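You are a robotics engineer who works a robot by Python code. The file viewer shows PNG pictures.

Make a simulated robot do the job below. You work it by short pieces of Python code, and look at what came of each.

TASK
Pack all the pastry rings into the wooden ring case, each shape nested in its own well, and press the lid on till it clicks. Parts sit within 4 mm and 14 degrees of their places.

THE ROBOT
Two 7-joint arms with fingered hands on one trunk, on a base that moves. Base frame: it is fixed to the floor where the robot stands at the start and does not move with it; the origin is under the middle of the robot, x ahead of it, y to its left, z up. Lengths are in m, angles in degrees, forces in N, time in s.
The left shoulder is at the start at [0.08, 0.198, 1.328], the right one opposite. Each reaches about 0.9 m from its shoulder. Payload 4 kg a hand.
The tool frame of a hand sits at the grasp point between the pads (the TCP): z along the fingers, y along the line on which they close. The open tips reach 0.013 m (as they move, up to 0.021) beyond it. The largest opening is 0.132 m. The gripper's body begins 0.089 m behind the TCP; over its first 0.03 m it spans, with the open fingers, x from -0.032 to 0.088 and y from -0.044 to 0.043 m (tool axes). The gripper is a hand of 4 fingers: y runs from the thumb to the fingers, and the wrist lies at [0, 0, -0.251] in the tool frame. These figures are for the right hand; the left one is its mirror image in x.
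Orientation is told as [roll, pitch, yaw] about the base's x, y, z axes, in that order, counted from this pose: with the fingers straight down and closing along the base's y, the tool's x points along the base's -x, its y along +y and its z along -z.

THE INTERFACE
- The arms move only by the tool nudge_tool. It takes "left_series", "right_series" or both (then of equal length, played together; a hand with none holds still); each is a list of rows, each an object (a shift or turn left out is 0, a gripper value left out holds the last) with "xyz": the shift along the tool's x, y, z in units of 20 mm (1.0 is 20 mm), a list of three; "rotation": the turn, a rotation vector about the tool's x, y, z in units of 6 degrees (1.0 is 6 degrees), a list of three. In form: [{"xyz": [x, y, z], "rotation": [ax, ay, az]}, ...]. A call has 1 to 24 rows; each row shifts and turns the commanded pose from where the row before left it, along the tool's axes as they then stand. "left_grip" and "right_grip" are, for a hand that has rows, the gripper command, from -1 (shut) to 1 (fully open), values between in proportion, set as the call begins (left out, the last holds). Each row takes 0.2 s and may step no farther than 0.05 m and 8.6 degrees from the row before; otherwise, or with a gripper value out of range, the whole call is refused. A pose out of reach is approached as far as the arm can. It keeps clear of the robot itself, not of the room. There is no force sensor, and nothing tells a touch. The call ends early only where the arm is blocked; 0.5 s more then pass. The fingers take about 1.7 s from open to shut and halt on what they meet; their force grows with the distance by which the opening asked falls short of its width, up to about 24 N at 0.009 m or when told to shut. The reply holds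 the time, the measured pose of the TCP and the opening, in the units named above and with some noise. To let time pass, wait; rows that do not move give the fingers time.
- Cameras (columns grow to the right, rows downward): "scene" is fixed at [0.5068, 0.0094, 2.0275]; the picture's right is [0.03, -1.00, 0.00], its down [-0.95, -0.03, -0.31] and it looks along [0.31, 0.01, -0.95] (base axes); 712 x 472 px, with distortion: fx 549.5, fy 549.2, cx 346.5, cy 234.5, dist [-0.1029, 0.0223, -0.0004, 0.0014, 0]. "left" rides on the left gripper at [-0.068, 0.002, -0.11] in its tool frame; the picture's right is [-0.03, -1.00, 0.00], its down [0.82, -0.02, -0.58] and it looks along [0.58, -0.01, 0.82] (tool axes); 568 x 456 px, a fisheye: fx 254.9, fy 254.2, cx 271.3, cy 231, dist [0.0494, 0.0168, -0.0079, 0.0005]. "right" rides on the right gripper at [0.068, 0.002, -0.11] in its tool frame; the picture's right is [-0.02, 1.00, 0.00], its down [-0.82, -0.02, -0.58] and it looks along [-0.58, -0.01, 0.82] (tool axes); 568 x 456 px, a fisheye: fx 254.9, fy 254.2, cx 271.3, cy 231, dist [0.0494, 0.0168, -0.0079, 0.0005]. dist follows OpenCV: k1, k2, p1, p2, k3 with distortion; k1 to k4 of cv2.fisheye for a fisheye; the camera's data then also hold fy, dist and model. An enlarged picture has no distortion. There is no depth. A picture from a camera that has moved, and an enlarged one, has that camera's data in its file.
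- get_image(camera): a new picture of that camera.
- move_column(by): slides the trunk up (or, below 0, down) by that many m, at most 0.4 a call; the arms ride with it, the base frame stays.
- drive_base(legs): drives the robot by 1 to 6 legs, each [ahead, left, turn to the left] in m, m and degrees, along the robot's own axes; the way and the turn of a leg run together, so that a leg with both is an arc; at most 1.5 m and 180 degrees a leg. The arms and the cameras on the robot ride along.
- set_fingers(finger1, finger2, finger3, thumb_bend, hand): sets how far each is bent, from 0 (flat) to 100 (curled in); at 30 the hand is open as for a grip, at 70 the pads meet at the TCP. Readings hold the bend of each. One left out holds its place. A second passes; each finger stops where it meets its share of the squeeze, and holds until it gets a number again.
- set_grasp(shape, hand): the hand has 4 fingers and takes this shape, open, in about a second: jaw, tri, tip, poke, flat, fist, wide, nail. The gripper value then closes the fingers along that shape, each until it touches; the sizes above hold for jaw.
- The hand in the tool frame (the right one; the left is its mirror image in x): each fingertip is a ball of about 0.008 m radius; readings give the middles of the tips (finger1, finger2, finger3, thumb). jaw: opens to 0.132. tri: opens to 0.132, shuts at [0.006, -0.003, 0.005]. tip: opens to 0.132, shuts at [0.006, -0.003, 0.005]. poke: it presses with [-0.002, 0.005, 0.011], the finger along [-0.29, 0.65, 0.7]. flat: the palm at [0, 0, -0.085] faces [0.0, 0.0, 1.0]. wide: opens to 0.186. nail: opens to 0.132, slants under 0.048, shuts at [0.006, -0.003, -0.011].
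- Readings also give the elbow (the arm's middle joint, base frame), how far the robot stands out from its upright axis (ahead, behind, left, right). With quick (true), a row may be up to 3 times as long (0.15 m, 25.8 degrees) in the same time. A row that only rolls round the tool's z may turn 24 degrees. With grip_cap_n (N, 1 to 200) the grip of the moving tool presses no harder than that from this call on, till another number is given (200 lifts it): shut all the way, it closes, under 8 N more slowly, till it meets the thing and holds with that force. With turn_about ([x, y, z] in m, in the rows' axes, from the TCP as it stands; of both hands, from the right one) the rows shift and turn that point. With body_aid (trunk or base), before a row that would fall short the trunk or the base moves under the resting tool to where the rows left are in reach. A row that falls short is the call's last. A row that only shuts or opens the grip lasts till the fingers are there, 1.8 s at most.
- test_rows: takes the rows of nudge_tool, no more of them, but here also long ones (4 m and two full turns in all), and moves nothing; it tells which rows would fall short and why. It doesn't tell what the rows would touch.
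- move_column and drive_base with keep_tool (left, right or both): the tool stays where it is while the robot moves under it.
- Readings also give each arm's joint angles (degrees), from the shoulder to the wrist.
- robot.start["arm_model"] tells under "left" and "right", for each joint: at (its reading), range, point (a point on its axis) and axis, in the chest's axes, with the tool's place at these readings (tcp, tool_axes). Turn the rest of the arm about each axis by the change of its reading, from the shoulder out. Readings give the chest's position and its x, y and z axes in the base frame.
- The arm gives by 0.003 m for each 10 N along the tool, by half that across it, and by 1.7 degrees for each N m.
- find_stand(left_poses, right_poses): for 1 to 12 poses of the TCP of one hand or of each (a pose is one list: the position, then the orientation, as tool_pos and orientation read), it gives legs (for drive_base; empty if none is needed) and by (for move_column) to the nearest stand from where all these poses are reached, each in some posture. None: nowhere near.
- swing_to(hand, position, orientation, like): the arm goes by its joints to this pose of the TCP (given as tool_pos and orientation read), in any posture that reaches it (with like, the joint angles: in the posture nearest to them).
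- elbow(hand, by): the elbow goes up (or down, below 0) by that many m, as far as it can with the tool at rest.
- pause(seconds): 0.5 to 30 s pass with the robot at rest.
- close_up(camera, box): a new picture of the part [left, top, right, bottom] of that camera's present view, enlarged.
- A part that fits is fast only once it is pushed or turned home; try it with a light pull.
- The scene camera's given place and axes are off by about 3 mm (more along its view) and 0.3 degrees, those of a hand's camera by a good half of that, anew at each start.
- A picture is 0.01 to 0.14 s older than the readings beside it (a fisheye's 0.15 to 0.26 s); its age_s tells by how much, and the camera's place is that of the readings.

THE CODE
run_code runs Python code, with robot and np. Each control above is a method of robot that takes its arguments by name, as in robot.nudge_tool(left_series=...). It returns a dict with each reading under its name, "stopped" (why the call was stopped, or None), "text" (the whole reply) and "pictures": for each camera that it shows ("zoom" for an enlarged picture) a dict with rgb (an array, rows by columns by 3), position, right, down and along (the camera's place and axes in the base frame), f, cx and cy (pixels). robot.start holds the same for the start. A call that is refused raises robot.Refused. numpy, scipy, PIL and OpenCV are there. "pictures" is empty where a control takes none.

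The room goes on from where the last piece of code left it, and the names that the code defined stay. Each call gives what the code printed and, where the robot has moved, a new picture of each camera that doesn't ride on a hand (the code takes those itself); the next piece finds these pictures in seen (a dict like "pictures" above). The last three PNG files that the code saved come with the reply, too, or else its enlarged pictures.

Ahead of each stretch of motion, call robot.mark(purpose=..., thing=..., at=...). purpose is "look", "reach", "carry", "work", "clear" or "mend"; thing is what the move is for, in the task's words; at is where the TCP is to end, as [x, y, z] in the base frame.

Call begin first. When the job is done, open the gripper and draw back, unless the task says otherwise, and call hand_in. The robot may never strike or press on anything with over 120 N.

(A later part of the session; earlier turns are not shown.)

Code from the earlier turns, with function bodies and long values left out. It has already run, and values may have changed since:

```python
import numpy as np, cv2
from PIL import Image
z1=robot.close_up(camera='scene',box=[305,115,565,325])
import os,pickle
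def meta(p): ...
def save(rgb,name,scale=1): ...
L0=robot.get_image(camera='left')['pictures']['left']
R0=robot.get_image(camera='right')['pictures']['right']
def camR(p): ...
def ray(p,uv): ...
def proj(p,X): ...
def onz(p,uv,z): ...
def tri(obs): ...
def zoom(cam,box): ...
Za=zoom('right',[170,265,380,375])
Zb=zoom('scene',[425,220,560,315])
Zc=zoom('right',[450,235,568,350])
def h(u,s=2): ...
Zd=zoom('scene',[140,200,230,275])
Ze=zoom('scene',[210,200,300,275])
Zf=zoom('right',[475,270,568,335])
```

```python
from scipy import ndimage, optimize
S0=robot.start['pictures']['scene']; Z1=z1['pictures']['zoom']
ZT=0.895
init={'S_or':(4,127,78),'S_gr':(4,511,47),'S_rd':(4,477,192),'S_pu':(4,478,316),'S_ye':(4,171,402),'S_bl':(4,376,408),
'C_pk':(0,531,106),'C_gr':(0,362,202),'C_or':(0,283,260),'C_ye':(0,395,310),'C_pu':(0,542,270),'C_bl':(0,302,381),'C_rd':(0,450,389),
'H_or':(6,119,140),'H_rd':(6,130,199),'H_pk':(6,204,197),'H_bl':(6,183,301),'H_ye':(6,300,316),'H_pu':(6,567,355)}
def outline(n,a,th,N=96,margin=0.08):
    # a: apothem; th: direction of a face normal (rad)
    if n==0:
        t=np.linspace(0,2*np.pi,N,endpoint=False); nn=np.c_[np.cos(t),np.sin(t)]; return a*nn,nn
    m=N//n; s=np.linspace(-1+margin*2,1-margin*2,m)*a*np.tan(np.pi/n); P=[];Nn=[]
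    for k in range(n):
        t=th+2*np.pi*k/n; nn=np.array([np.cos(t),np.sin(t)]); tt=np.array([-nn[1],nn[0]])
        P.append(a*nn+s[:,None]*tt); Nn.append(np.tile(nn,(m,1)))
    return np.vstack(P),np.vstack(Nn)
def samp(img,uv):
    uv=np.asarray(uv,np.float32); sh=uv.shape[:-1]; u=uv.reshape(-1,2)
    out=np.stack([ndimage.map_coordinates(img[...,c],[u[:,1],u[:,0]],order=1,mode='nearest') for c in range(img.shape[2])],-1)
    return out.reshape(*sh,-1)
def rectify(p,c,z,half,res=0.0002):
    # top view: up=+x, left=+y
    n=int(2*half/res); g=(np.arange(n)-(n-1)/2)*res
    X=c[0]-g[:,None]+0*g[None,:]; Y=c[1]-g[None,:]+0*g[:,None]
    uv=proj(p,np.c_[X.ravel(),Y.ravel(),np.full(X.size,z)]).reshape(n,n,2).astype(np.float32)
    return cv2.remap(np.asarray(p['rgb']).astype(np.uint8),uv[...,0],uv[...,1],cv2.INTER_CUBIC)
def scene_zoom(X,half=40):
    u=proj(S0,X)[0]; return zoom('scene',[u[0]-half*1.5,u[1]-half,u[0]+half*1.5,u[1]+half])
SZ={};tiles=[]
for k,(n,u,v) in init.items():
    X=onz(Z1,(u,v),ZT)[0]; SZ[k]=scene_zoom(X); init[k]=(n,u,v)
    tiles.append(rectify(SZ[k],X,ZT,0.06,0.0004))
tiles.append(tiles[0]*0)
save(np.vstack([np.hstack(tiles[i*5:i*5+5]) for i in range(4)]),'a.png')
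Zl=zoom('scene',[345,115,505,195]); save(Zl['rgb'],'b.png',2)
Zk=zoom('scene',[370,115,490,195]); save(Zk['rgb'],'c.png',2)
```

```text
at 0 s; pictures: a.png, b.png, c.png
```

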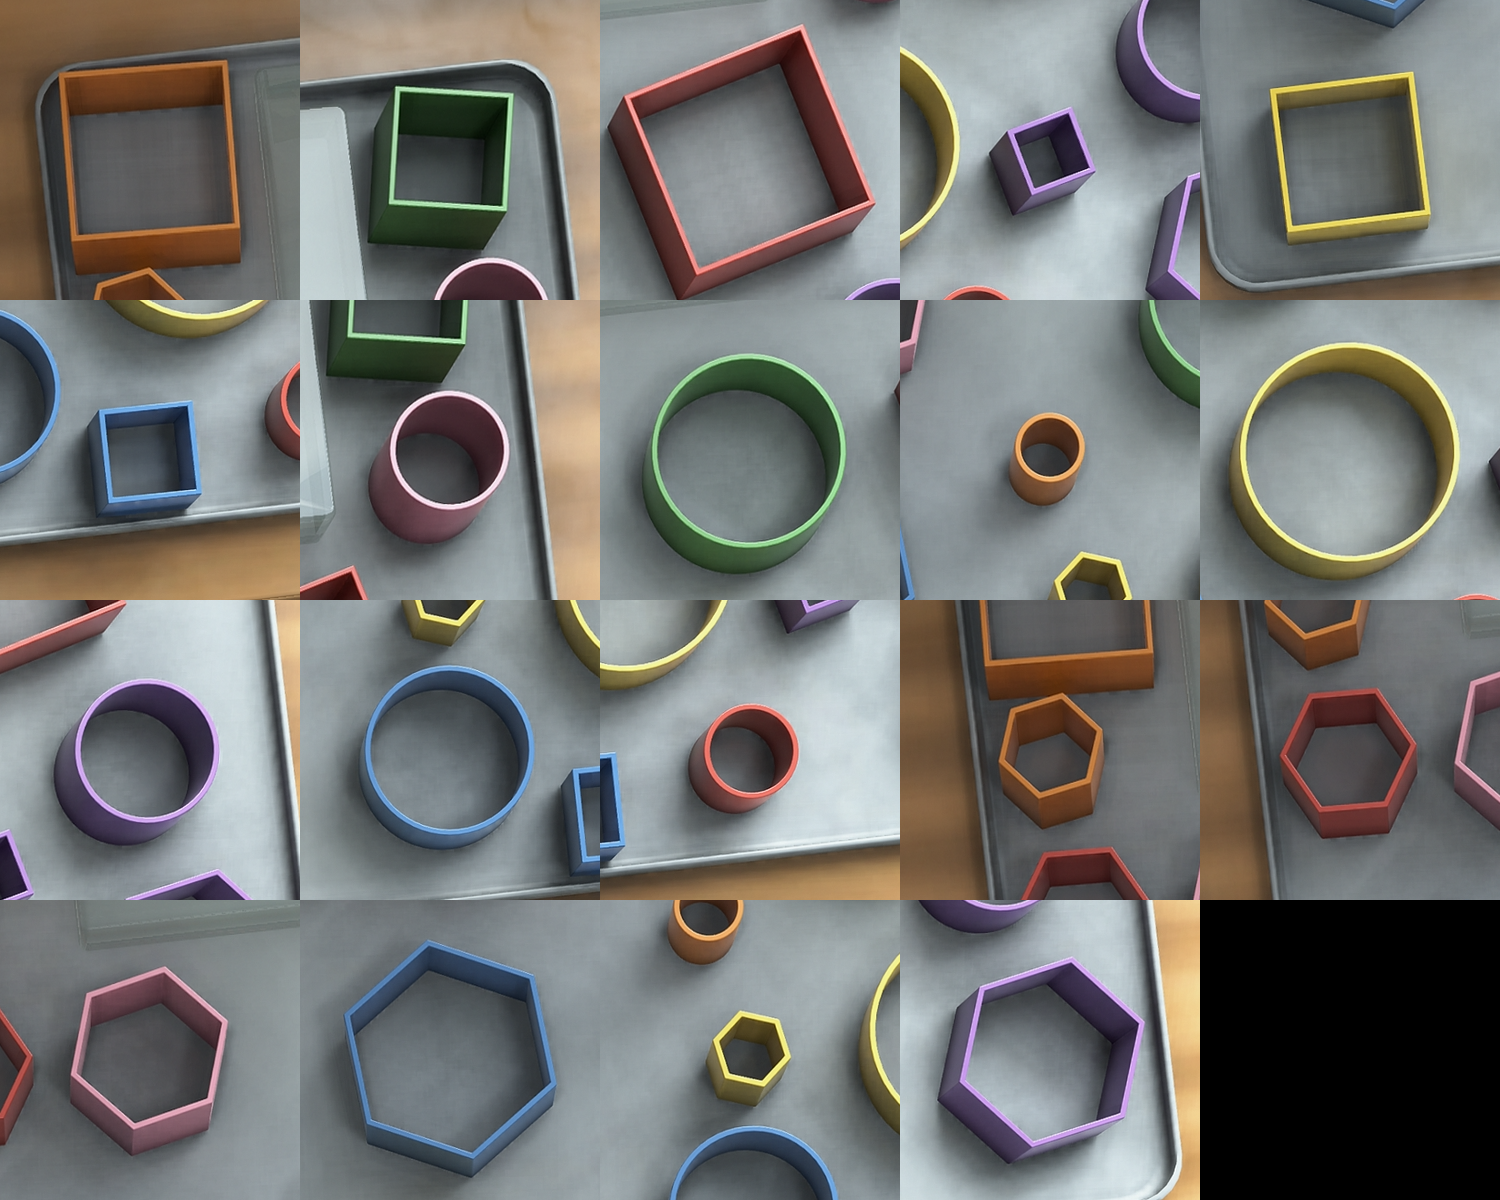

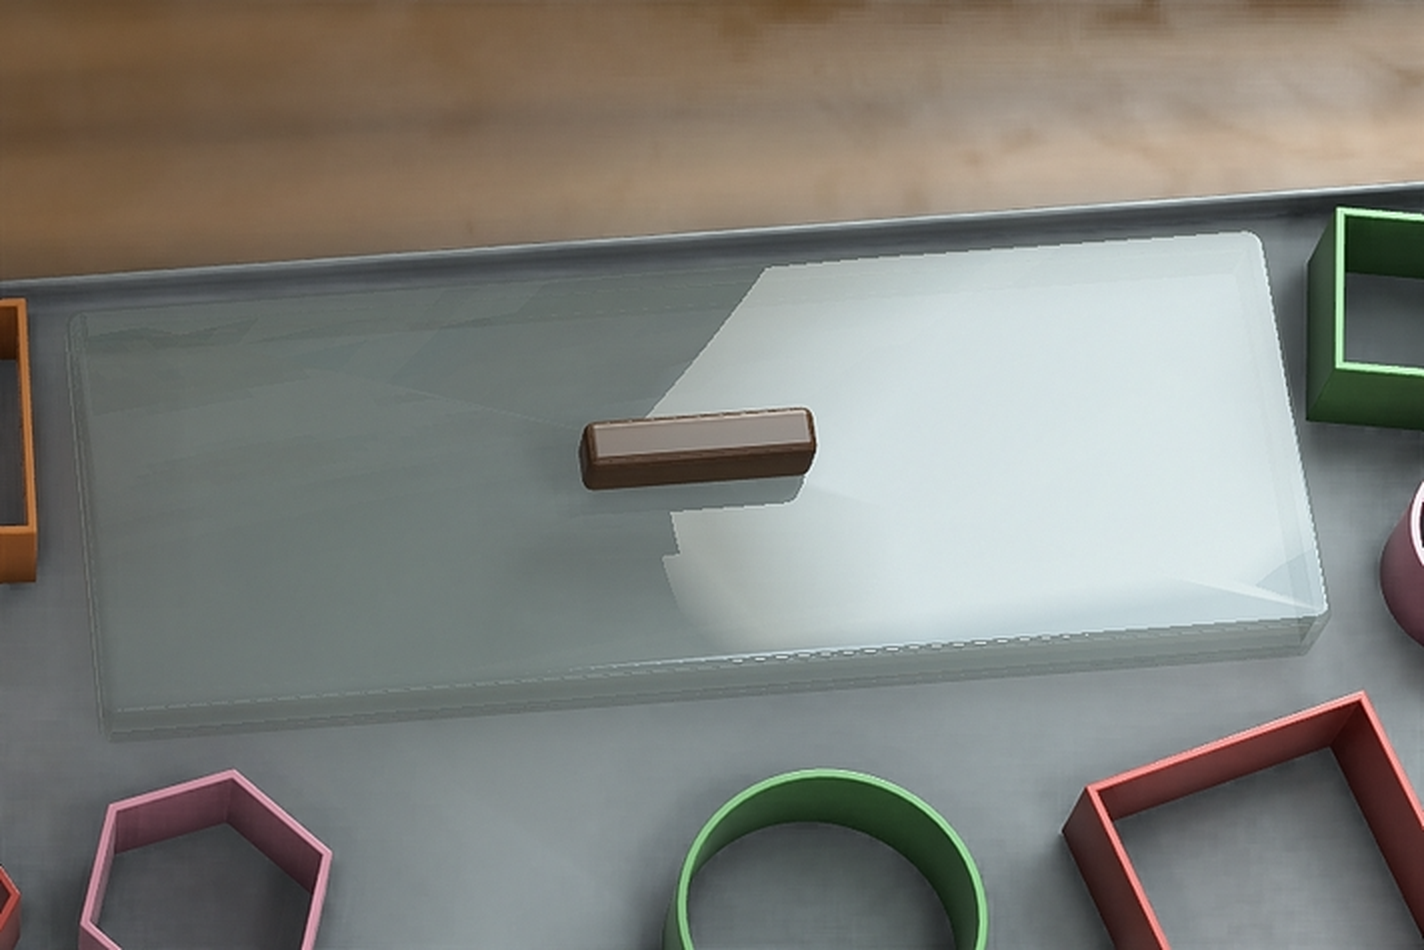

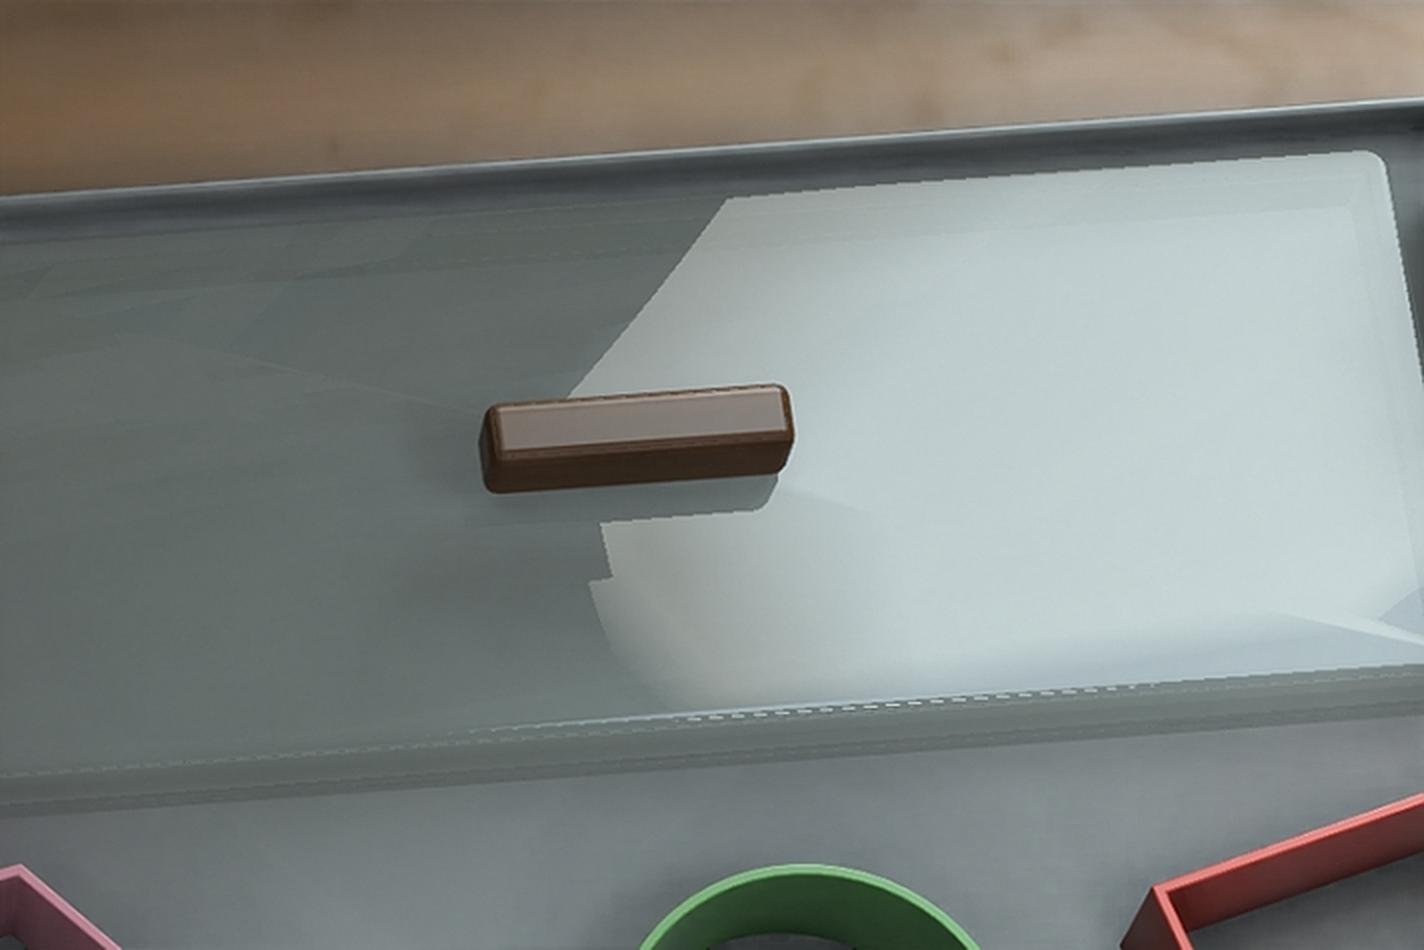

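```python
def prep(p,sig=0.8):
    key='_f%g'%sig
    if key not in p:
        im=np.asarray(p['rgb']).astype(np.float32); p[key]=cv2.GaussianBlur(im,(0,0),sig)
    return p[key]
def meta(p): return {k:(np.round(v,4).tolist() if isinstance(v,np.ndarray) else v) for k,v in p.items() if k!='rgb' and k[0]!='_'}
def fsamp(img,uv):
    uv=np.asarray(uv,np.float32); sh=uv.shape[:-1]; u=uv.reshape(-1,2); n=len(u); w=1000; pad=(-n)%w
    u=np.vstack([u,np.zeros((pad,2),np.float32)]).reshape(-1,w,2)
    o=cv2.remap(img,u[...,0],u[...,1],cv2.INTER_LINEAR,borderMode=cv2.BORDER_REPLICATE).reshape(-1,img.shape[2])[:n]
    return o.reshape(*sh,-1)
def edge_str(p,P,Nn,z,d=0.0004,sig=0.8):
    img=prep(p,sig); zz=np.full((len(P),1),z)
    a=fsamp(img,proj(p,np.c_[P+Nn*d,zz])); b=fsamp(img,proj(p,np.c_[P-Nn*d,zz]))
    return np.linalg.norm(a-b,axis=1)
def ring_score(p,n,x,y,a,th,z,t=0.002,d=0.0004,sig=0.8):
    P,Nn=outline(n,a,th); P=P+[x,y]
    e1=edge_str(p,P,Nn,z,d,sig); e2=edge_str(p,P-Nn*t,Nn,z,d,sig)
    return np.mean(np.sqrt(e1))+np.mean(np.sqrt(e2))
from scipy.optimize import minimize, least_squares
# rough values read from the rectified tiles (px at 0.4 mm): centre u,v, width across flats, angle
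rough={'S_or':((59,72),(226,60),(241,226),(73,240)),'S_gr':((95,87),(214,93),(207,212),(88,205)),'S_rd':((24,95),(203,25),(275,203),(96,275)),
'S_pu':((107,130),(172,107),(196,171),(130,195)),'S_ye':((70,88),(214,72),(230,214),(85,231)),'S_bl':((99,108),(193,101),(201,196),(106,203)),
'C_pk':(149,150,60),'C_gr':(149,151,98),'C_or':(149,147,35),'C_ye':(149,152,110),'C_pu':(147,150,72),'C_bl':(150,150,85),'C_rd':(151,149,47),
'H_or':((162,93),(203,130),(191,183),(139,198),(99,162),(111,110)),'H_rd':((110,91),(179,87),(217,146),(187,206),(118,210),(81,152)),
'H_pk':((165,66),(228,120),(213,201),(133,229),(71,173),(86,93)),'H_bl':((128,39),(233,75),(256,184),(172,258),(66,223),(44,113)),
'H_ye':((140,110),(178,117),(191,154),(165,183),(126,176),(114,139)),'H_pu':((172,57),(244,122),(225,217),(132,248),(60,183),(79,88))}
RG={}
for k,(n,u,v) in init.items():
    X=onz(Z1,(u,v),ZT)[0]; r=rough[k]
    if n==0: c=np.array([X[0]-(r[1]-149.5)*4e-4,X[1]-(r[0]-149.5)*4e-4]); a=r[2]*4e-4; th=0
    else:
        r=np.array(r,float); V=np.c_[X[0]-(r[:,1]-149.5)*4e-4,X[1]-(r[:,0]-149.5)*4e-4]; c=V.mean(0)
        a=np.linalg.norm(V-c,axis=1).mean()*np.cos(np.pi/n)
        th=np.angle(np.sum(np.exp(1j*n*(np.arctan2(*(V-c).T[::-1])+np.pi/n))))/n
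    f=lambda q:-ring_score(SZ[k],n,q[0]*1e-3,q[1]*1e-3,q[2]*1e-3,q[3]*0.02,ZT,t=q[4]*1e-3)
    q0=np.array([c[0]*1e3,c[1]*1e3,a*1e3,th/0.02,2.0])
    s=minimize(f,q0,method='Nelder-Mead',options=dict(initial_simplex=np.vstack([q0,q0+0.3*np.eye(5)]),xatol=0.01,fatol=1e-4))
    q=s.x; RG[k]=dict(n=n,c=q[:2]*1e-3,a=q[2]*1e-3,th=q[3]*0.02 if n else 0.0,t=q[4]*1e-3)
for k in sorted(RG,key=lambda k:(k[0],RG[k]['a'])):
    r=RG[k]; print(k,r['c'].round(4),'W %.1f t %.2f th %.1f'%(r['a']*2e3,r['t']*1e3,np.degrees(r['th'])))
# case
for n,a,b,p in [('hex near -y',(671,122),(935,716),Ze),('hex near +y',(753,121),(661,712),Ze),('hex far -y',(588,190),(965,268),Ze),('hex far+y',(657,189),(694,263),Ze),
  ('sq near -y',(1010,116),(743,693),Zd),('sq far -y',(873,185),(796,248),Zd),('sq near +y',(1126,113),(271,684),Zd),('plinth',(636,108),(1112,793),Ze)]:
    X,e=tri([(Zf,h(a)),(p,h(b))]); print(n,X.round(4),np.round(e,4))
```

```text
C_or [ 0.8891 -0.1028] W 27.7 t 2.12 th 0.0
C_rd [ 0.7641 -0.2618] W 37.6 t 2.09 th 0.0
C_pk [ 1.0624 -0.3557] W 47.5 t 2.10 th 0.0
C_pu [ 0.886  -0.3547] W 57.5 t 2.08 th 0.0
C_bl [ 0.7675 -0.1209] W 67.7 t 2.12 th 0.0
C_gr [ 0.9513 -0.1808] W 77.4 t 1.99 th 0.0
C_ye [ 0.8399 -0.2111] W 87.6 t 2.15 th 0.0
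H_ye [ 0.8321 -0.1201] W 27.7 t 2.16 th -12.5
H_or [1.0122 0.063 ] W 37.7 t 2.17 th 17.0
H_rd [0.9469 0.0502] W 47.6 t 2.12 th 4.6
H_pk [ 0.9523 -0.0238] W 57.7 t 2.15 th 19.0
H_pu [ 0.8007 -0.3751] W 67.5 t 2.15 th 18.1
H_bl [ 0.8431 -0.0062] W 77.6 t 2.10 th -18.2
S_pu [ 0.837  -0.2916] W 27.5 t 2.01 th 21.1
S_bl [ 0.7432 -0.1908] W 37.6 t 2.06 th 6.0
S_gr [ 1.1298 -0.3396] W 47.3 t 1.94 th -3.5
S_ye [0.7423 0.0025] W 57.7 t 2.15 th 7.0
S_or [1.0799 0.0583] W 67.6 t 2.17 th 4.5
S_rd [ 0.9663 -0.2961] W 77.2 t 1.88 th 22.0
hex near -y [0.8244 0.1784 0.885 ] [0.0042 0.0042]
hex near +y [0.8232 0.2256 0.8858] [0.004 0.004]
hex far -y [0.9048 0.1794 0.8858] [0.0032 0.0032]
hex far+y [0.9046 0.2269 0.8854] [0.0036 0.0036]
sq near -y [0.8186 0.3661 0.889 ] [0.0017 0.0017]
sq far -y [0.9015 0.3672 0.8865] [0.0023 0.0023]
sq near +y [0.8216 0.4487 0.8841] [0.0046 0.0046]
plinth [0.8112 0.1475 0.8844] [0.0033 0.0033]
at 0 s; pictures: none, as the robot has not moved
```

```python
ZC=0.887
def well_score(p,n,x,y,a,th,z):
    P,Nn=outline(n,a,th); return np.mean(np.sqrt(edge_str(p,P+[x,y],Nn,z)))
WL={}
for k,n,p,V in [('S',4,Zd,[(332,238),(796,248),(743,693),(271,684)]),('H',6,Ze,[(694,263),(965,268),(1086,493),(935,716),(661,712),(541,483)]),('C',0,Zd,[(1145,227),(1378,460),(1090,729),(850,490)])]:
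    V=onz(p,h(V),ZC)[:,:2]; c=V.mean(0); a=np.linalg.norm(V-c,axis=1).mean()*(np.cos(np.pi/n) if n else 1)
    th=np.angle(np.sum(np.exp(1j*n*(np.arctan2(*(V-c).T[::-1])+np.pi/n))))/n if n else 0
    f=lambda q:-well_score(p,n,q[0]*1e-3,q[1]*1e-3,q[2]*1e-3,q[3]*0.02,ZC)
    q0=np.array([c[0]*1e3,c[1]*1e3,a*1e3,th/0.02])
    q=minimize(f,q0,method='Nelder-Mead',options=dict(initial_simplex=np.vstack([q0,q0+0.4*np.eye(4)]),xatol=0.01,fatol=1e-4)).x
    WL[k]=dict(n=n,c=q[:2]*1e-3,a=q[2]*1e-3,th=q[3]*0.02 if n else 0.); print(k,WL[k]['c'].round(4),q[2]*2,np.degrees(WL[k]['th']))
def vert_h(p,top,bot,ztop):
    X=onz(p,top,ztop)[0]; d=ray(p,bot)[0]; o=np.array(p['position']); s=np.dot(X[:2]-o[:2],d[:2])/np.dot(d[:2],d[:2]); return ztop-(o[2]+s*d[2])
print('well depth',vert_h(Zd,h((332,238)),h((370,277)),ZC),vert_h(Ze,h((694,263)),h((710,300)),ZC))
print('ring h',vert_h(Zb,h((921,573)),h((881,603)),ZT),vert_h(Zb,h((1065,695)),h((1024,726)),ZT),vert_h(Zb,h((661,426)),h((628,462)),ZT))
print('plinth',onz(Ze,h([(1143,207),(1112,793)]),ZC).round(4),onz(Zd,h([(274,167),(200,752)]),ZC).round(4))
print('outer',onz(Ze,h([(1172,197),(1140,822)]),ZC-.006).round(4),onz(Zd,h([(183,783)]),ZC-.006).round(4), vert_h(Zd,h((183,783)),h((218,813)),ZC-.006))
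print('lid h',vert_h(Zl,h((1330,612)),h((1310,652)),0.885), 'knob h',vert_h(Zk,h((795,437)),h((783,472)),0.90))
print('lid',onz(Zl,h([(68,314),(1260,230),(1330,615),(100,712)]),0.885).round(4))
print('knob',onz(Zk,h([(487,405),(789,383),(795,437),(493,460)]),0.90).round(4))
print('table',onz(S0,[(133,106),(598,72),(661,306),(124,353)],0.862).round(3))
print('tray',onz(S0,[(314,134),(524,122),(556,301),(326,320)],0.875).round(3))
print('cab bottom',onz(R0,h([(385,281),(881,226)]),0.0).round(3),onz(L0,h([(410,72),(945,75)]),0.0).round(3))
print('base front',onz(L0,h([(650,302)]),0.3).round(3))
from scipy.spatial.transform import Rotation as Rot
AM=robot.start['arm_model']
def rotm(ax,t):
    ax=np.array(ax,float); ax/=np.linalg.norm(ax); K=np.array([[0,-ax[2],ax[1]],[ax[2],0,-ax[0]],[-ax[1],ax[0],0]]); return np.eye(3)+np.sin(t)*K+(1-np.cos(t))*K@K
def fk(hand,q,full=False):
    m=AM[hand]; R=np.eye(3); t=np.zeros(3); ax=[];pt=[]
    for i in range(7):
        p=np.array(m['point'][i]); a=np.array(m['axis'][i]); ax.append(R@a); pt.append(R@p+t)
        Ri=rotm(a,np.radians(q[i]-m['at'][i])); t=t+R@(p-Ri@p); R=R@Ri
    P=R@np.array(m['tcp'])+t; Rt=R@np.array(m['tool_axes']).T
    return (P,Rt,np.array(ax),np.array(pt)) if full else (P,Rt)
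RD=np.diag([-1.,1,-1])
def Rori(o): return Rot.from_euler('xyz',o,degrees=True).as_matrix()@RD
def ik(hand,P,R,q0,it=60):
    q=np.array(q0,float); rg=np.array(AM[hand]['range'])
    for _ in range(it):
        p,r,ax,pt=fk(hand,q,True); e=np.r_[P-p,0.25*Rot.from_matrix(R@r.T).as_rotvec()]
        if np.linalg.norm(e)<3e-4: break
        J=np.vstack([np.cross(ax,p-pt).T,0.25*ax.T]); w=np.ones(7)
        for _2 in range(3):
            Jw=J*w; dq=w*(Jw.T@np.linalg.solve(Jw@Jw.T+1e-4*np.eye(6),e)); dq=np.degrees(dq)
            bad=((q<=rg[:,0]+.01)&(dq<0))|((q>=rg[:,1]-.01)&(dq>0))
            if not bad.any(): break
            w[bad]=0
        dq*=min(1,12/max(1e-9,np.abs(dq).max())); q=np.clip(q+dq,rg[:,0],rg[:,1])
    return q,np.linalg.norm(e)
```

```text
S [0.858  0.4088] 82.08239027780073 0.6701638080493436
H [0.8605 0.2044] 81.95529995024832 0.6920571980026761
C [0.8592 0.3076] 92.14811257209897 0.0
well depth 0.020614499352751947 0.01939803186586797
ring h 0.029387976759761347 0.029470929352456432 0.0303590770871065
plinth [[0.914  0.1506 0.887 ]
 [0.8076 0.1489 0.887 ]] [[0.9113 0.4625 0.887 ]
 [0.8039 0.4597 0.887 ]]
outer [[0.9182 0.1464 0.881 ]
 [0.8042 0.1445 0.881 ]] [[0.7998 0.4642 0.881 ]] 0.018396803122740835
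lid h 0.023823066242617985 knob h 0.015172615924810784
lid [[ 1.1173  0.0159  0.885 ]
 [ 1.1529 -0.2996  0.885 ]
 [ 1.0416 -0.3126  0.885 ]
 [ 1.0037  0.0042  0.885 ]]
knob [[ 1.0824 -0.1188  0.9   ]
 [ 1.0891 -0.1776  0.9   ]
 [ 1.0775 -0.1786  0.9   ]
 [ 1.0706 -0.1199  0.9   ]]
table [[ 1.2    0.561  0.862]
 [ 1.34  -0.602  0.862]
 [ 0.741 -0.677  0.862]
 [ 0.603  0.487  0.862]]
tray [[ 1.126  0.107  0.875]
 [ 1.178 -0.393  0.875]
 [ 0.744 -0.434  0.875]
 [ 0.689  0.059  0.875]]
cab bottom [[ 0.767 -0.655  0.   ]
 [ 0.618  0.477  0.   ]] [[ 0.632  0.467  0.   ]
 [ 0.778 -0.674  0.   ]]
base front [[0.243 0.025 0.3  ]]
at 0 s; pictures: none, as the robot has not moved
```

```python
import time
rng=np.random.default_rng(0)
def best_ik(hand,P,R,n=8,seeds=()):
    rg=np.array(AM[hand]['range']); out=[]
    for q0 in list(seeds)+[rg[:,0]+rng.random(7)*(rg[:,1]-rg[:,0]) for _ in range(n)]:
        q,e=ik(hand,P,R,q0)
        if e<1e-3: out.append(q)
    return out
t0=time.time()
qR=np.array(AM['right']['at'])
for dz in (-0.43,-0.35,-0.28,-0.2):
    row=[]
    for yaw in (-120,-90,-45,0,45,90,135):
        q=qR.copy(); q,e=ik('right',np.array([0.55,-0.198,dz]),Rori([0,0,yaw/2]),q); best=None
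        for r in np.arange(0.45,0.8,0.01):
            q,e=ik('right',np.array([0.077+r,-0.198,dz]),Rori([0,0,yaw]),q)
            if e<1e-3: best=(round(r,2),q.round(0))
        row.append(best[0] if best else None)
    print(dz,row,best)
print(time.time()-t0)
print(robot.find_stand(right_poses=[[.858,.409,.90,0,0,0],[.86,.2,.90,0,0,0],[.80,-.375,.89,0,0,0],[.95,-.18,.89,0,0,0]])['text'])
print(robot.find_stand(right_poses=[[.858,.409,.90,0,0,0],[1.08,.06,.90,0,0,0],[.80,-.375,.89,0,0,0],[1.13,-.34,.89,0,0,0]])['text'])
```

```text
-0.43 [np.float64(0.62), np.float64(0.62), np.float64(0.62), np.float64(0.62), np.float64(0.62), np.float64(0.62), np.float64(0.54)] (np.float64(0.54), array([   0.,   41.,   -5.,   72.,   53., -139., -172.]))
-0.35 [np.float64(0.64), np.float64(0.64), np.float64(0.64), np.float64(0.64), np.float64(0.64), np.float64(0.64), np.float64(0.6)] (np.float64(0.6), array([   0.,   58.,   -4.,   55.,   53., -139., -172.]))
-0.28 [np.float64(0.64), np.float64(0.64), np.float64(0.64), np.float64(0.64), np.float64(0.64), np.float64(0.64), np.float64(0.62)] (np.float64(0.62), array([   0.,   61.,   13.,   34.,   53., -139., -172.]))
-0.2 [np.float64(0.64), np.float64(0.64), np.float64(0.64), np.float64(0.64), np.float64(0.64), np.float64(0.64), np.float64(0.64)] (np.float64(0.64), array([   0.,   83.,   -3.,   28.,   53., -139., -172.]))
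25.3750741481781
legs: [[0.3, 0.15, 0.0], [0.0, 0.0, 30.0]]
by: -0.1
legs: None
by: None
at 0 s; pictures: scene
```

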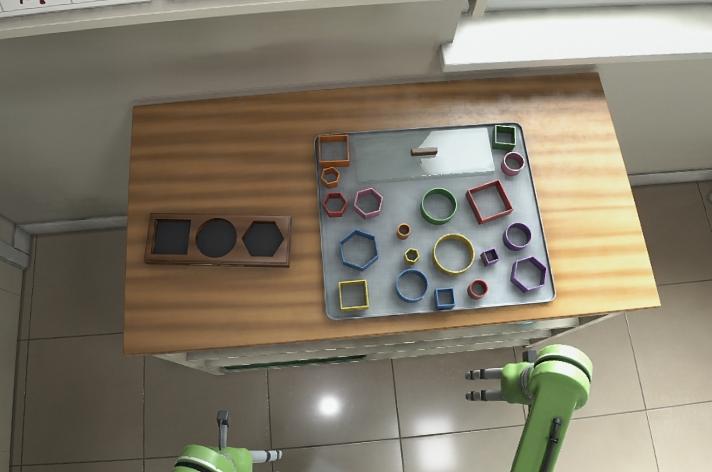

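```python
pts=h([(528,345),(527,400),(526,455),(545,315),(590,299),(650,300),(700,305),(745,322),(763,355),(752,410),(738,465)])
for z in (0.2,0.25,0.3,0.35): print(z,onz(L0,pts,z)[:,:2].round(3).tolist())
print('green bottom',onz(L0,h([(540,288),(580,270),(640,272),(700,278),(730,295)]),0.04).round(3).tolist())
print('R0 base',onz(R0,h([(630,2),(700,10),(770,15),(805,6)]),0.04).round(3).tolist())
Zg=zoom('left',[250,125,395,260]); save(Zg['rgb'],'a.png',2)
for dz in (-0.43,-0.35,-0.3):
    q=qR.copy(); out=[]
    for r in np.arange(0.45,0.1,-0.02):
        q,e=ik('right',np.array([0.077+r,-0.198,dz]),Rori([0,0,0]),q)
        if e<1e-3: out=(round(r,2),q.round(0).tolist())
    print(dz,out)
```

```text
0.2 [[0.119, 0.224], [0.001, 0.224], [-0.133, 0.226], [0.179, 0.193], [0.213, 0.113], [0.216, 0.003], [0.214, -0.093], [0.187, -0.188], [0.122, -0.242], [-0.004, -0.248], [-0.147, -0.251]]
0.25 [[0.139, 0.223], [0.027, 0.223], [-0.098, 0.224], [0.196, 0.194], [0.228, 0.118], [0.231, 0.014], [0.229, -0.076], [0.204, -0.166], [0.142, -0.217], [0.023, -0.223], [-0.112, -0.226]]
0.3 [[0.159, 0.221], [0.054, 0.222], [-0.064, 0.223], [0.213, 0.194], [0.243, 0.123], [0.246, 0.026], [0.244, -0.06], [0.22, -0.145], [0.162, -0.192], [0.05, -0.198], [-0.077, -0.2]]
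0.35 [[0.18, 0.22], [0.081, 0.221], [-0.03, 0.222], [0.23, 0.195], [0.258, 0.128], [0.261, 0.037], [0.259, -0.043], [0.237, -0.123], [0.182, -0.167], [0.077, -0.173], [-0.042, -0.175]]
green bottom [[0.185, 0.204, 0.04], [0.227, 0.122, 0.04], [0.229, -0.004, 0.04], [0.226, -0.136, 0.04], [0.194, -0.21, 0.04]]
R0 base [[0.219, -0.134, 0.04], [0.224, -0.003, 0.04], [0.215, 0.136, 0.04], [0.183, 0.209, 0.04]]
-0.43 (np.float64(0.11), [0.0, -60.0, 32.0, 137.0, 56.0, -143.0, -34.0])
-0.35 (np.float64(0.23), [0.0, -66.0, 88.0, 96.0, 74.0, -164.0, -16.0])
-0.3 (np.float64(0.41), [0.0, -17.0, 95.0, 40.0, 74.0, -164.0, -16.0])
at 0 s; pictures: a.png
```

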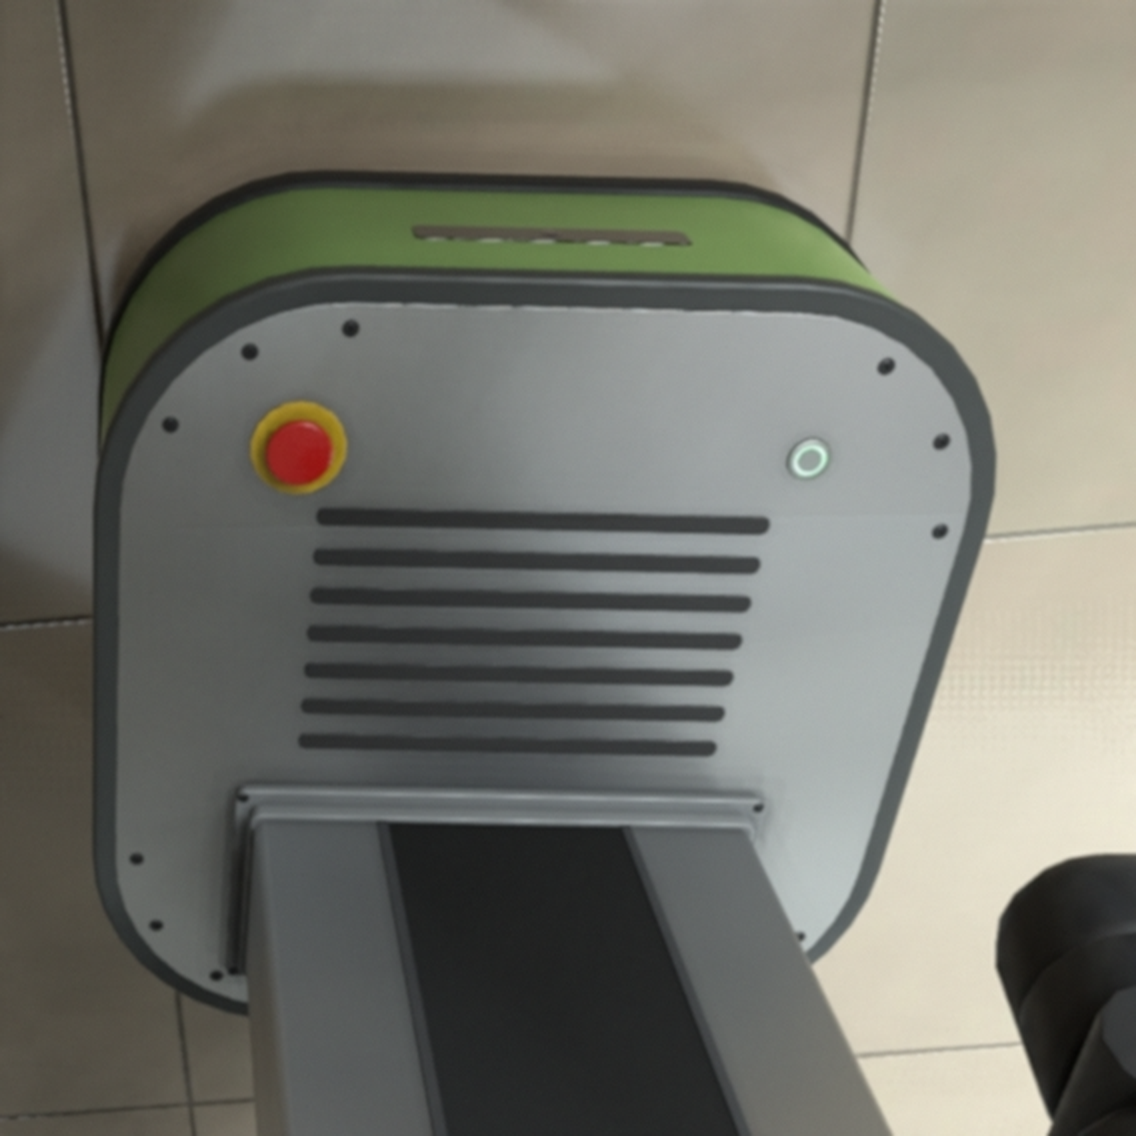

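```python
def Rz(d): return rotm([0,0,1],np.radians(d))
def rows_from(P0,R0_,poses):
    rows=[];P=np.array(P0,float);R=R0_
    for Pn,Rn in poses:
        rows.append({'xyz':(R.T@(np.array(Pn)-P)/0.02).tolist(),'rotation':(np.degrees(Rot.from_matrix(R.T@Rn).as_rotvec())/6).tolist()}); P=np.array(Pn,float);R=Rn
    return rows
def stand_for(sh,hd): return np.array(sh)-(Rz(hd)@[0.077,-0.198,0])[:2]
hd=25; B=stand_for((0.50,-0.085),hd); print(B)
def tostand(P,R): return Rz(-hd)@(np.array(P)-[B[0],B[1],0]),Rz(-hd)@R
Ps=np.array(robot.start['right_tool_pos']);Rs=Rori(robot.start['right_orientation'])
T={k:r['c'] for k,r in RG.items()}; T.update({'W'+k:w['c'] for k,w in WL.items()}); T['lid']=np.array([1.08,-.149])
for k,c in T.items():
    res=[]
    for yaw in (-45,0,45,90):
        ps=[tostand([*c,z],Rori([0,0,yaw])) for z in (0.96,0.90)]
        r=robot.test_rows(right_series=rows_from(Ps,Rs,ps)); res.append(r['text'][:150].replace('\n',' '))
    print(k,round(float(np.linalg.norm(c-[0.5,-0.085])),3),res if len(set(res))>1 else res[0])
```

```text
.648, 0.', 'every row is in reach right fingertips at the last pose, as now bent (base frame): [[0.326, -0.531, 0.896], [0.358, -0.546, 0.896], [0.296, -0.68, 0.8', 'every row is in reach right fingertips at the last pose, as now bent (base frame): [[0.269, -0.542, 0.896], [0.302, -0.53, 0.896], [0.353, -0.669, 0.8', 'every row is in reach right fingertips at the last pose, as now bent (base frame): [[0.236, -0.591, 0.895], [0.251, -0.558, 0.895], [0.385, -0.621, 0.']
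C_bl 0.27 ["right hand would fall short: row 1, 2 (row 1: the arm would meet the robot's body; short by 0.079 m and 21.0 degrees; another posture of the arm reach", "right hand would fall short: row 1, 2 (row 1: the arm would meet the robot's body; short by 0.066 m and 6.0 degrees; another posture of the arm reache", "right hand would fall short: row 1, 2 (row 1: the arm would meet the robot's body; short by 0.064 m and 4.0 degrees; another posture of the arm reache", "right hand would fall short: row 1, 2 (row 1: the arm would meet the robot's body; short by 0.063 m and 15.0 degrees; another posture of the arm reach"]
C_rd 0.318 ['every row is in reach right fingertips at the last pose, as now bent (base frame): [[0.303, -0.428, 0.895], [0.315, -0.461, 0.896], [0.176, -0.512, 0.', 'every row is in reach right fingertips at the last pose, as now bent (base frame): [[0.254, -0.395, 0.895], [0.287, -0.41, 0.895], [0.225, -0.545, 0.8', 'every row is in reach right fingertips at the last pose, as now bent (base frame): [[0.197, -0.407, 0.895], [0.231, -0.394, 0.895], [0.282, -0.533, 0.', 'every row is in reach right fingertips at the last pose, as now bent (base frame): [[0.165, -0.455, 0.895], [0.18, -0.422, 0.895], [0.314, -0.485, 0.8']
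H_or 0.533 ['every row is in reach right fingertips at the last pose, as now bent (base frame): [[0.665, -0.238, 0.896], [0.677, -0.272, 0.896], [0.538, -0.323, 0.', 'every row is in reach right fingertips at the last pose, as now bent (base frame): [[0.616, -0.206, 0.896], [0.649, -0.221, 0.896], [0.587, -0.355, 0.', 'every row is in reach right fingertips at the last pose, as now bent (base frame): [[0.559, -0.217, 0.896], [0.593, -0.205, 0.896], [0.644, -0.344, 0.', 'every row is in reach right fingertips at the last pose, as now bent (base frame): [[0.527, -0.265, 0.896], [0.542, -0.233, 0.896], [0.676, -0.295, 0.']
H_rd 0.467 ['every row is in reach right fingertips at the last pose, as now bent (base frame): [[0.6, -0.222, 0.896], [0.613, -0.256, 0.896], [0.474, -0.307, 0.89', 'every row is in reach right fingertips at the last pose, as now bent (base frame): [[0.552, -0.19, 0.896], [0.584, -0.205, 0.896], [0.522, -0.339, 0.8', 'every row is in reach right fingertips at the last pose, as now bent (base frame): [[0.495, -0.201, 0.896], [0.528, -0.189, 0.896], [0.579, -0.328, 0.', 'every row is in reach right fingertips at the last pose, as now bent (base frame): [[0.462, -0.249, 0.896], [0.477, -0.217, 0.896], [0.612, -0.279, 0.']
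H_pk 0.456 ['every row is in reach right fingertips at the last pose, as now bent (base frame): [[0.574, -0.291, 0.896], [0.586, -0.325, 0.896], [0.447, -0.376, 0.', 'every row is in reach right fingertips at the last pose, as now bent (base frame): [[0.526, -0.259, 0.896], [0.558, -0.274, 0.896], [0.496, -0.408, 0.', 'every row is in reach right fingertips at the last pose, as now bent (base frame): [[0.468, -0.27, 0.896], [0.502, -0.258, 0.896], [0.553, -0.397, 0.8', 'every row is in reach right fingertips at the last pose, as now bent (base frame): [[0.436, -0.319, 0.896], [0.451, -0.286, 0.896], [0.585, -0.349, 0.']
H_bl 0.352 ['every row is in reach right fingertips at the last pose, as now bent (base frame): [[0.482, -0.229, 0.896], [0.495, -0.263, 0.896], [0.356, -0.314, 0.', 'every row is in reach right fingertips at the last pose, as now bent (base frame): [[0.434, -0.197, 0.896], [0.467, -0.212, 0.896], [0.404, -0.346, 0.', 'every row is in reach right fingertips at the last pose, as now bent (base frame): [[0.377, -0.208, 0.896], [0.411, -0.196, 0.896], [0.461, -0.335, 0.', 'every row is in reach right fingertips at the last pose, as now bent (base frame): [[0.344, -0.257, 0.896], [0.36, -0.224, 0.896], [0.494, -0.287, 0.8']
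H_ye 0.334 ['every row is in reach right fingertips at the last pose, as now bent (base frame): [[0.424, -0.328, 0.896], [0.437, -0.362, 0.896], [0.298, -0.413, 0.', 'every row is in reach right fingertips at the last pose, as now bent (base frame): [[0.376, -0.296, 0.896], [0.409, -0.311, 0.896], [0.346, -0.445, 0.', 'every row is in reach right fingertips at the last pose, as now bent (base frame): [[0.319, -0.307, 0.896], [0.353, -0.295, 0.896], [0.403, -0.434, 0.', 'every row is in reach right fingertips at the last pose, as now bent (base frame): [[0.286, -0.355, 0.895], [0.301, -0.323, 0.895], [0.436, -0.385, 0.']
H_pu 0.418 ['every row is in reach right fingertips at the last pose, as now bent (base frame): [[0.288, -0.546, 0.896], [0.301, -0.58, 0.896], [0.162, -0.63, 0.89', 'every row is in reach right fingertips at the last pose, as now bent (base frame): [[0.24, -0.513, 0.895], [0.272, -0.529, 0.895], [0.21, -0.663, 0.89', 'every row is in reach right fingertips at the last pose, as now bent (base frame): [[0.183, -0.525, 0.895], [0.216, -0.512, 0.895], [0.267, -0.651, 0.', 'every row is in reach right fingertips at the last pose, as now bent (base frame): [[0.15, -0.573, 0.895], [0.165, -0.541, 0.895], [0.3, -0.603, 0.896']
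WS 0.61 ['every row is in reach right fingertips at the last pose, as now bent (base frame): [[0.671, 0.141, 0.896], [0.683, 0.107, 0.896], [0.544, 0.056, 0.896', 'every row is in reach right fingertips at the last pose, as now bent (base frame): [[0.623, 0.173, 0.896], [0.655, 0.158, 0.896], [0.593, 0.024, 0.896', 'every row is in reach right fingertips at the last pose, as now bent (base frame): [[0.566, 0.162, 0.896], [0.599, 0.174, 0.896], [0.65, 0.035, 0.896]', 'every row is in reach right fingertips at the last pose, as now bent (base frame): [[0.533, 0.113, 0.896], [0.548, 0.146, 0.896], [0.682, 0.083, 0.896']
WH 0.462 ['every row is in reach right fingertips at the last pose, as now bent (base frame): [[0.587, -0.046, 0.896], [0.599, -0.08, 0.896], [0.46, -0.13, 0.896', 'every row is in reach right fingertips at the last pose, as now bent (base frame): [[0.539, -0.013, 0.896], [0.571, -0.029, 0.896], [0.509, -0.163, 0.', 'every row is in reach right fingertips at the last pose, as now bent (base frame): [[0.481, -0.025, 0.896], [0.515, -0.012, 0.896], [0.566, -0.151, 0.', 'every row is in reach right fingertips at the last pose, as now bent (base frame): [[0.449, -0.073, 0.896], [0.464, -0.041, 0.896], [0.598, -0.103, 0.']
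WC 0.532 ['every row is in reach right fingertips at the last pose, as now bent (base frame): [[0.629, 0.048, 0.896], [0.642, 0.014, 0.896], [0.503, -0.036, 0.89', 'every row is in reach right fingertips at the last pose, as now bent (base frame): [[0.581, 0.081, 0.896], [0.614, 0.066, 0.896], [0.551, -0.069, 0.89', 'every row is in reach right fingertips at the last pose, as now bent (base frame): [[0.524, 0.069, 0.896], [0.558, 0.082, 0.896], [0.608, -0.057, 0.89', 'every row is in reach right fingertips at the last pose, as now bent (base frame): [[0.491, 0.021, 0.896], [0.507, 0.054, 0.896], [0.641, -0.009, 0.89']
lid 0.584 ['every row is in reach right fingertips at the last pose, as now bent (base frame): [[0.637, -0.459, 0.896], [0.649, -0.493, 0.896], [0.51, -0.543, 0.8', 'every row is in reach right fingertips at the last pose, as now bent (base frame): [[0.588, -0.426, 0.896], [0.621, -0.442, 0.896], [0.559, -0.576, 0.', 'every row is in reach right fingertips at the last pose, as now bent (base frame): [[0.531, -0.438, 0.896], [0.565, -0.425, 0.896], [0.616, -0.564, 0.', 'every row is in reach right fingertips at the last pose, as now bent (base frame): [[0.499, -0.486, 0.896], [0.514, -0.454, 0.896], [0.648, -0.516, 0.']
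at 0 s; pictures: scene
```

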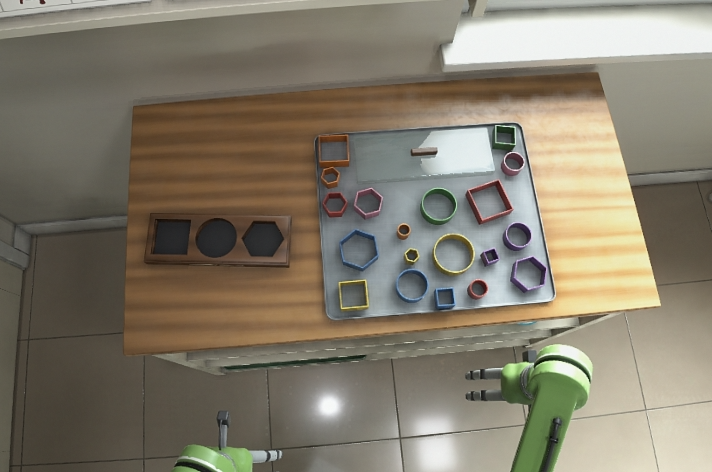

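```python
import re
def short(r):
    t=r['text']
    if t.startswith('every'): return 'ok'
    m=re.search(r'short by ([\d.]+) m and ([\d.]+)',t); return ('body' if 'body' in t[:140] else 'far')+(m.group(1) if m else '')
for sh,hd in [((0.50,-0.085),25),((0.49,-0.07),15),((0.475,-0.07),8),((0.46,-0.07),8)]:
    B=stand_for(sh,hd); print(sh,hd,B.round(3))
    for k in ('S_bl','S_ye','C_bl','C_rd','WS','C_pk','S_or'):
        c=T[k]; res=[]
        for zs in ((0.96,),(0.94,0.90)):
            ps=[tostand([*c,z],Rori([0,0,0])) for z in zs]
            r=robot.test_rows(right_series=rows_from(Ps,Rs,ps)); res.append(short(r))
        print('  ',k,round(float(np.linalg.norm(c-sh)),3),res)
hd=25;B=stand_for((0.5,-0.085),25)
print(robot.test_rows(right_series=rows_from(Ps,Rs,[tostand([*T['C_bl'],0.94],Rori([0,0,0]))]))['text'])
```

```text
(0.5, -0.085) 25 [0.347 0.062]
   S_bl 0.265 ['body0.104', 'body0.091']
   S_ye 0.258 ['body0.084', 'body0.071']
   C_bl 0.27 ['body0.066', 'body0.044']
   C_rd 0.318 ['ok', 'ok']
   WS 0.61 ['ok', 'ok']
   C_pk 0.624 ['ok', 'ok']
   S_or 0.597 ['ok', 'ok']
(0.49, -0.07) 15 [0.364 0.101]
   S_bl 0.281 ['body0.069', 'body0.045']
   S_ye 0.263 ['ok', 'ok']
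   C_bl 0.282 ['body0.045', 'body0.022']
   C_rd 0.335 ['ok', 'ok']
   WS 0.604 ['ok', 'ok']
   C_pk 0.64 ['ok', 'far0.006']
   S_or 0.604 ['ok', 'ok']
(0.475, -0.07) 8 [0.371 0.115]
   S_bl 0.294 ['body0.034', 'body0.009']
   S_ye 0.277 ['ok', 'ok']
   C_bl 0.297 ['body0.029', 'body0.008']
   C_rd 0.347 ['ok', 'ok']
   WS 0.613 ['far0.022', 'far0.025']
   C_pk 0.653 ['far0.02', 'far0.024']
   S_or 0.618 ['ok', 'ok']
(0.46, -0.07) 8 [0.356 0.115]
   S_bl 0.308 ['body0.012', 'ok']
   S_ye 0.291 ['ok', 'ok']
   C_bl 0.312 ['body0.012', 'ok']
   C_rd 0.36 ['ok', 'ok']
   WS 0.623 ['far0.01', 'far0.006']
   C_pk 0.667 ['far0.036', 'far0.042']
   S_or 0.633 ['ok', 'far0.017']
right hand would fall short: row 1 (row 1: the arm would meet the robot's body; short by 0.044 m and 4.0 degrees; the last pose is in reach with the trunk moved by 0.05 m; with body_aid the robot looks for a place from which the rows are in reach)
right fingertips at the last pose, as now bent (base frame): [[0.317, -0.269, 0.935], [0.35, -0.284, 0.935], [0.287, -0.418, 0.935], [0.254, -0.403, 0.935]]
at 0 s; pictures: scene
```

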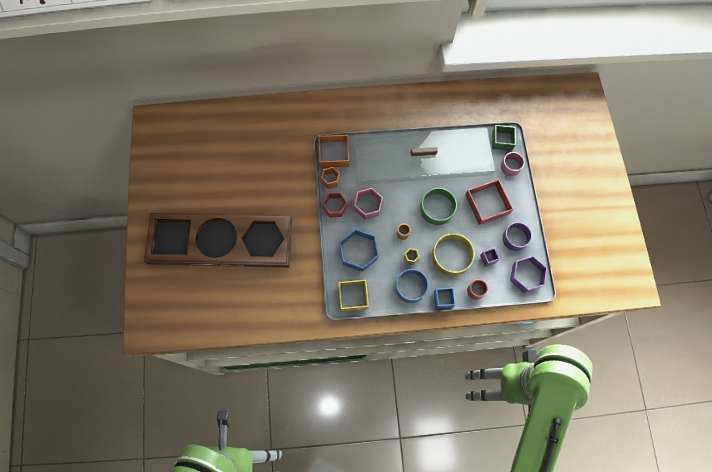

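```python
for i in range(5):
    r=robot.get_image(camera='right'); p=r['pictures']['right']
    print([k for k in r if k not in('pictures','text')] if i==0 else '',r.get('right_tool_pos'),r.get('right_orientation'),p['position'],p['along'],p['right'])
print(r['text'])
for sh,hd in [((0.44,0.0),8)]:
    B=stand_for(sh,hd); print(sh,hd,B.round(3))
    for k in ('S_pu','S_bl','C_or','C_rd','H_ye','H_or','H_pu','H_bl','WS','WH'):
        c=T[k]; res=[]
        for yaw in (-60,0,60,90):
            ps=[tostand([*c,z],Rori([0,0,yaw])) for z in (0.96,0.895)]
            r=robot.test_rows(right_series=rows_from(Ps,Rs,ps)); res.append(short(r))
        print('  ',k,round(float(np.linalg.norm(c-sh)),3),res)
```

```text
['stopped', 'taken'] None None [ 0.4939 -0.2962  1.0959] [ 0.5774 -0.0149 -0.8163] [ 0.0235  0.9997 -0.0016]
 None None [ 0.4939 -0.2962  1.0959] [ 0.5774 -0.0149 -0.8163] [ 0.0235  0.9997 -0.0016]
 None None [ 0.4939 -0.2962  1.0959] [ 0.5774 -0.0149 -0.8163] [ 0.0235  0.9997 -0.0016]
 None None [ 0.4939 -0.2962  1.0959] [ 0.5774 -0.0149 -0.8163] [ 0.0235  0.9997 -0.0016]
 None None [ 0.4939 -0.2962  1.0959] [ 0.5774 -0.0149 -0.8163] [ 0.0235  0.9997 -0.0016]
taken
(0.44, 0.0) 8 [0.336 0.185]
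   S_pu 0.493 ['ok', 'ok', 'ok', 'ok']
   S_bl 0.358 ['ok', 'ok', 'ok', 'ok']
   C_or 0.461 ['ok', 'ok', 'ok', 'ok']
   C_rd 0.417 ['ok', 'ok', 'ok', 'ok']
   H_ye 0.41 ['ok', 'ok', 'ok', 'ok']
   H_or 0.576 ['ok', 'ok', 'ok', 'ok']
   H_pu 0.52 ['ok', 'ok', 'ok', 'ok']
   H_bl 0.403 ['ok', 'ok', 'ok', 'ok']
   WS 0.585 ['ok', 'ok', 'ok', 'ok']
   WH 0.468 ['ok', 'ok', 'ok', 'ok']
at 0 s; pictures: scene
```

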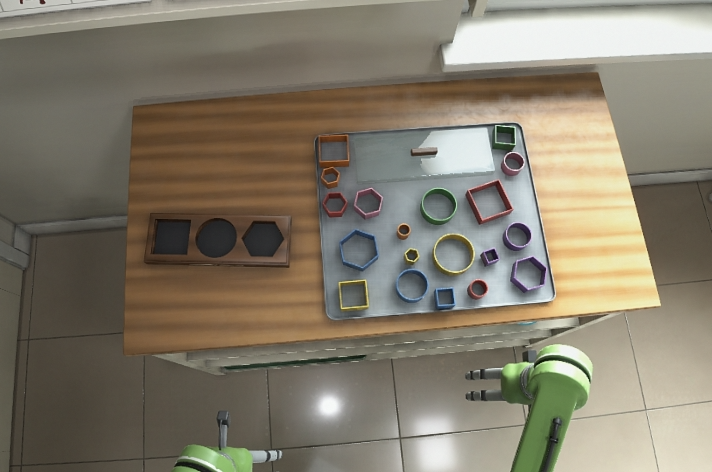

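```python
ST=dict(robot.start); LOG=[]
def upd(r):
    for k,v in r.items():
        if k not in('pictures','text','stopped'): ST[k]=v
    LOG.append((r.get('right_width'),r.get('right_fingertips'),r.get('right_bend')))
    if r.get('stopped'): print('STOPPED',r['stopped'])
    return r
def show():
    print('t',ST['time_s'],'tcp',ST['right_tool_pos'],ST['right_orientation'],'w',ST['right_width'],'chest',ST['chest position'],'q',ST['right_joint angles'])
def leg_to(B,hd):
    x,y,h0=ST['robot x, y, heading']; d=np.array([B[0]-x,B[1]-y,0]); phi=hd-h0; s=np.sinc(np.radians(phi)/2/np.pi)
    v=Rz(-h0-phi/2)@d/s; return [round(float(v[0]),3),round(float(v[1]),3),round(float(phi),1)]
def snap(wait=0.35):
    time.sleep(wait); return robot.get_image(camera='right')['pictures']['right']
leg=leg_to((0.336,0.185),8); print(leg)
robot.mark(purpose='reach',thing='pastry rings (step up to the table)',at=[0.935,-0.03,0.987])
r=upd(robot.drive_base(legs=[leg])); print(r['text'])
F1=snap(); save(F1['rgb'],'a.png',2); print(meta(F1))
```

```text
[0.347, 0.162, 7.7]
time_s: 2.8
left_tool_pos: [0.7122, 0.4374, 0.9887]
left_orientation: [0.1, 0.0, 8.4]
left_width: 0.1316
left_shape: jaw
left_bend: [30.0, 30.0, 30.0, 30.0]
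left_fingertips: [[-0.0178, 0.0747, 0.0045], [0.0176, 0.0739, 0.0053], [0.0174, -0.0743, 0.0057], [-0.0178, -0.0741, 0.0055]]
left_joint angles: [0.6, -42.4, 95.2, 64.5, 108.4, 161.1, -162.2]
left_elbow: [0.4249, 0.3942, 1.1295]
right_tool_pos: [0.9319, -0.0347, 0.9859]
right_orientation: [0.0, 0.0, 8.3]
right_width: 0.132
right_shape: jaw
right_bend: [30.0, 30.0, 30.0, 30.0]
right_fingertips: [[0.0189, 0.0742, 0.0042], [-0.0176, 0.0739, 0.0051], [-0.017, -0.0748, 0.0047], [0.018, -0.0742, 0.0049]]
right_joint angles: [11.6, 11.9, 54.4, 51.6, 73.2, -162.8, -28.4]
right_elbow: [0.645, -0.0136, 1.129]
trunk travel left (down, up): [-0.737, 0.103]
robot x, y, heading: [0.3347, 0.1756, 8.3]
stands out: [0.62, 0.275, 0.283, 0.38]
chest position: [0.3356, 0.1771, 1.3276]
chest axes: [[0.9895, 0.1447, -0.0004], [-0.1447, 0.9895, 0.001], [0.0005, -0.001, 1.0]]
{'position': [0.8624, -0.0443, 1.0975], 'right': [-0.1212, 0.9926, 0.002], 'down': [0.8106, 0.0978, 0.5774], 'along': [0.573, 0.0716, -0.8164], 'f': 254.9, 'cx': 271.3, 'cy': 231.0, 'fy': 254.2, 'dist': [0.0494, 0.0168, -0.0079, 0.0005], 'model': 'fisheye', 'age_s': 0.182}
at 3 s; pictures: scene, a.png
```

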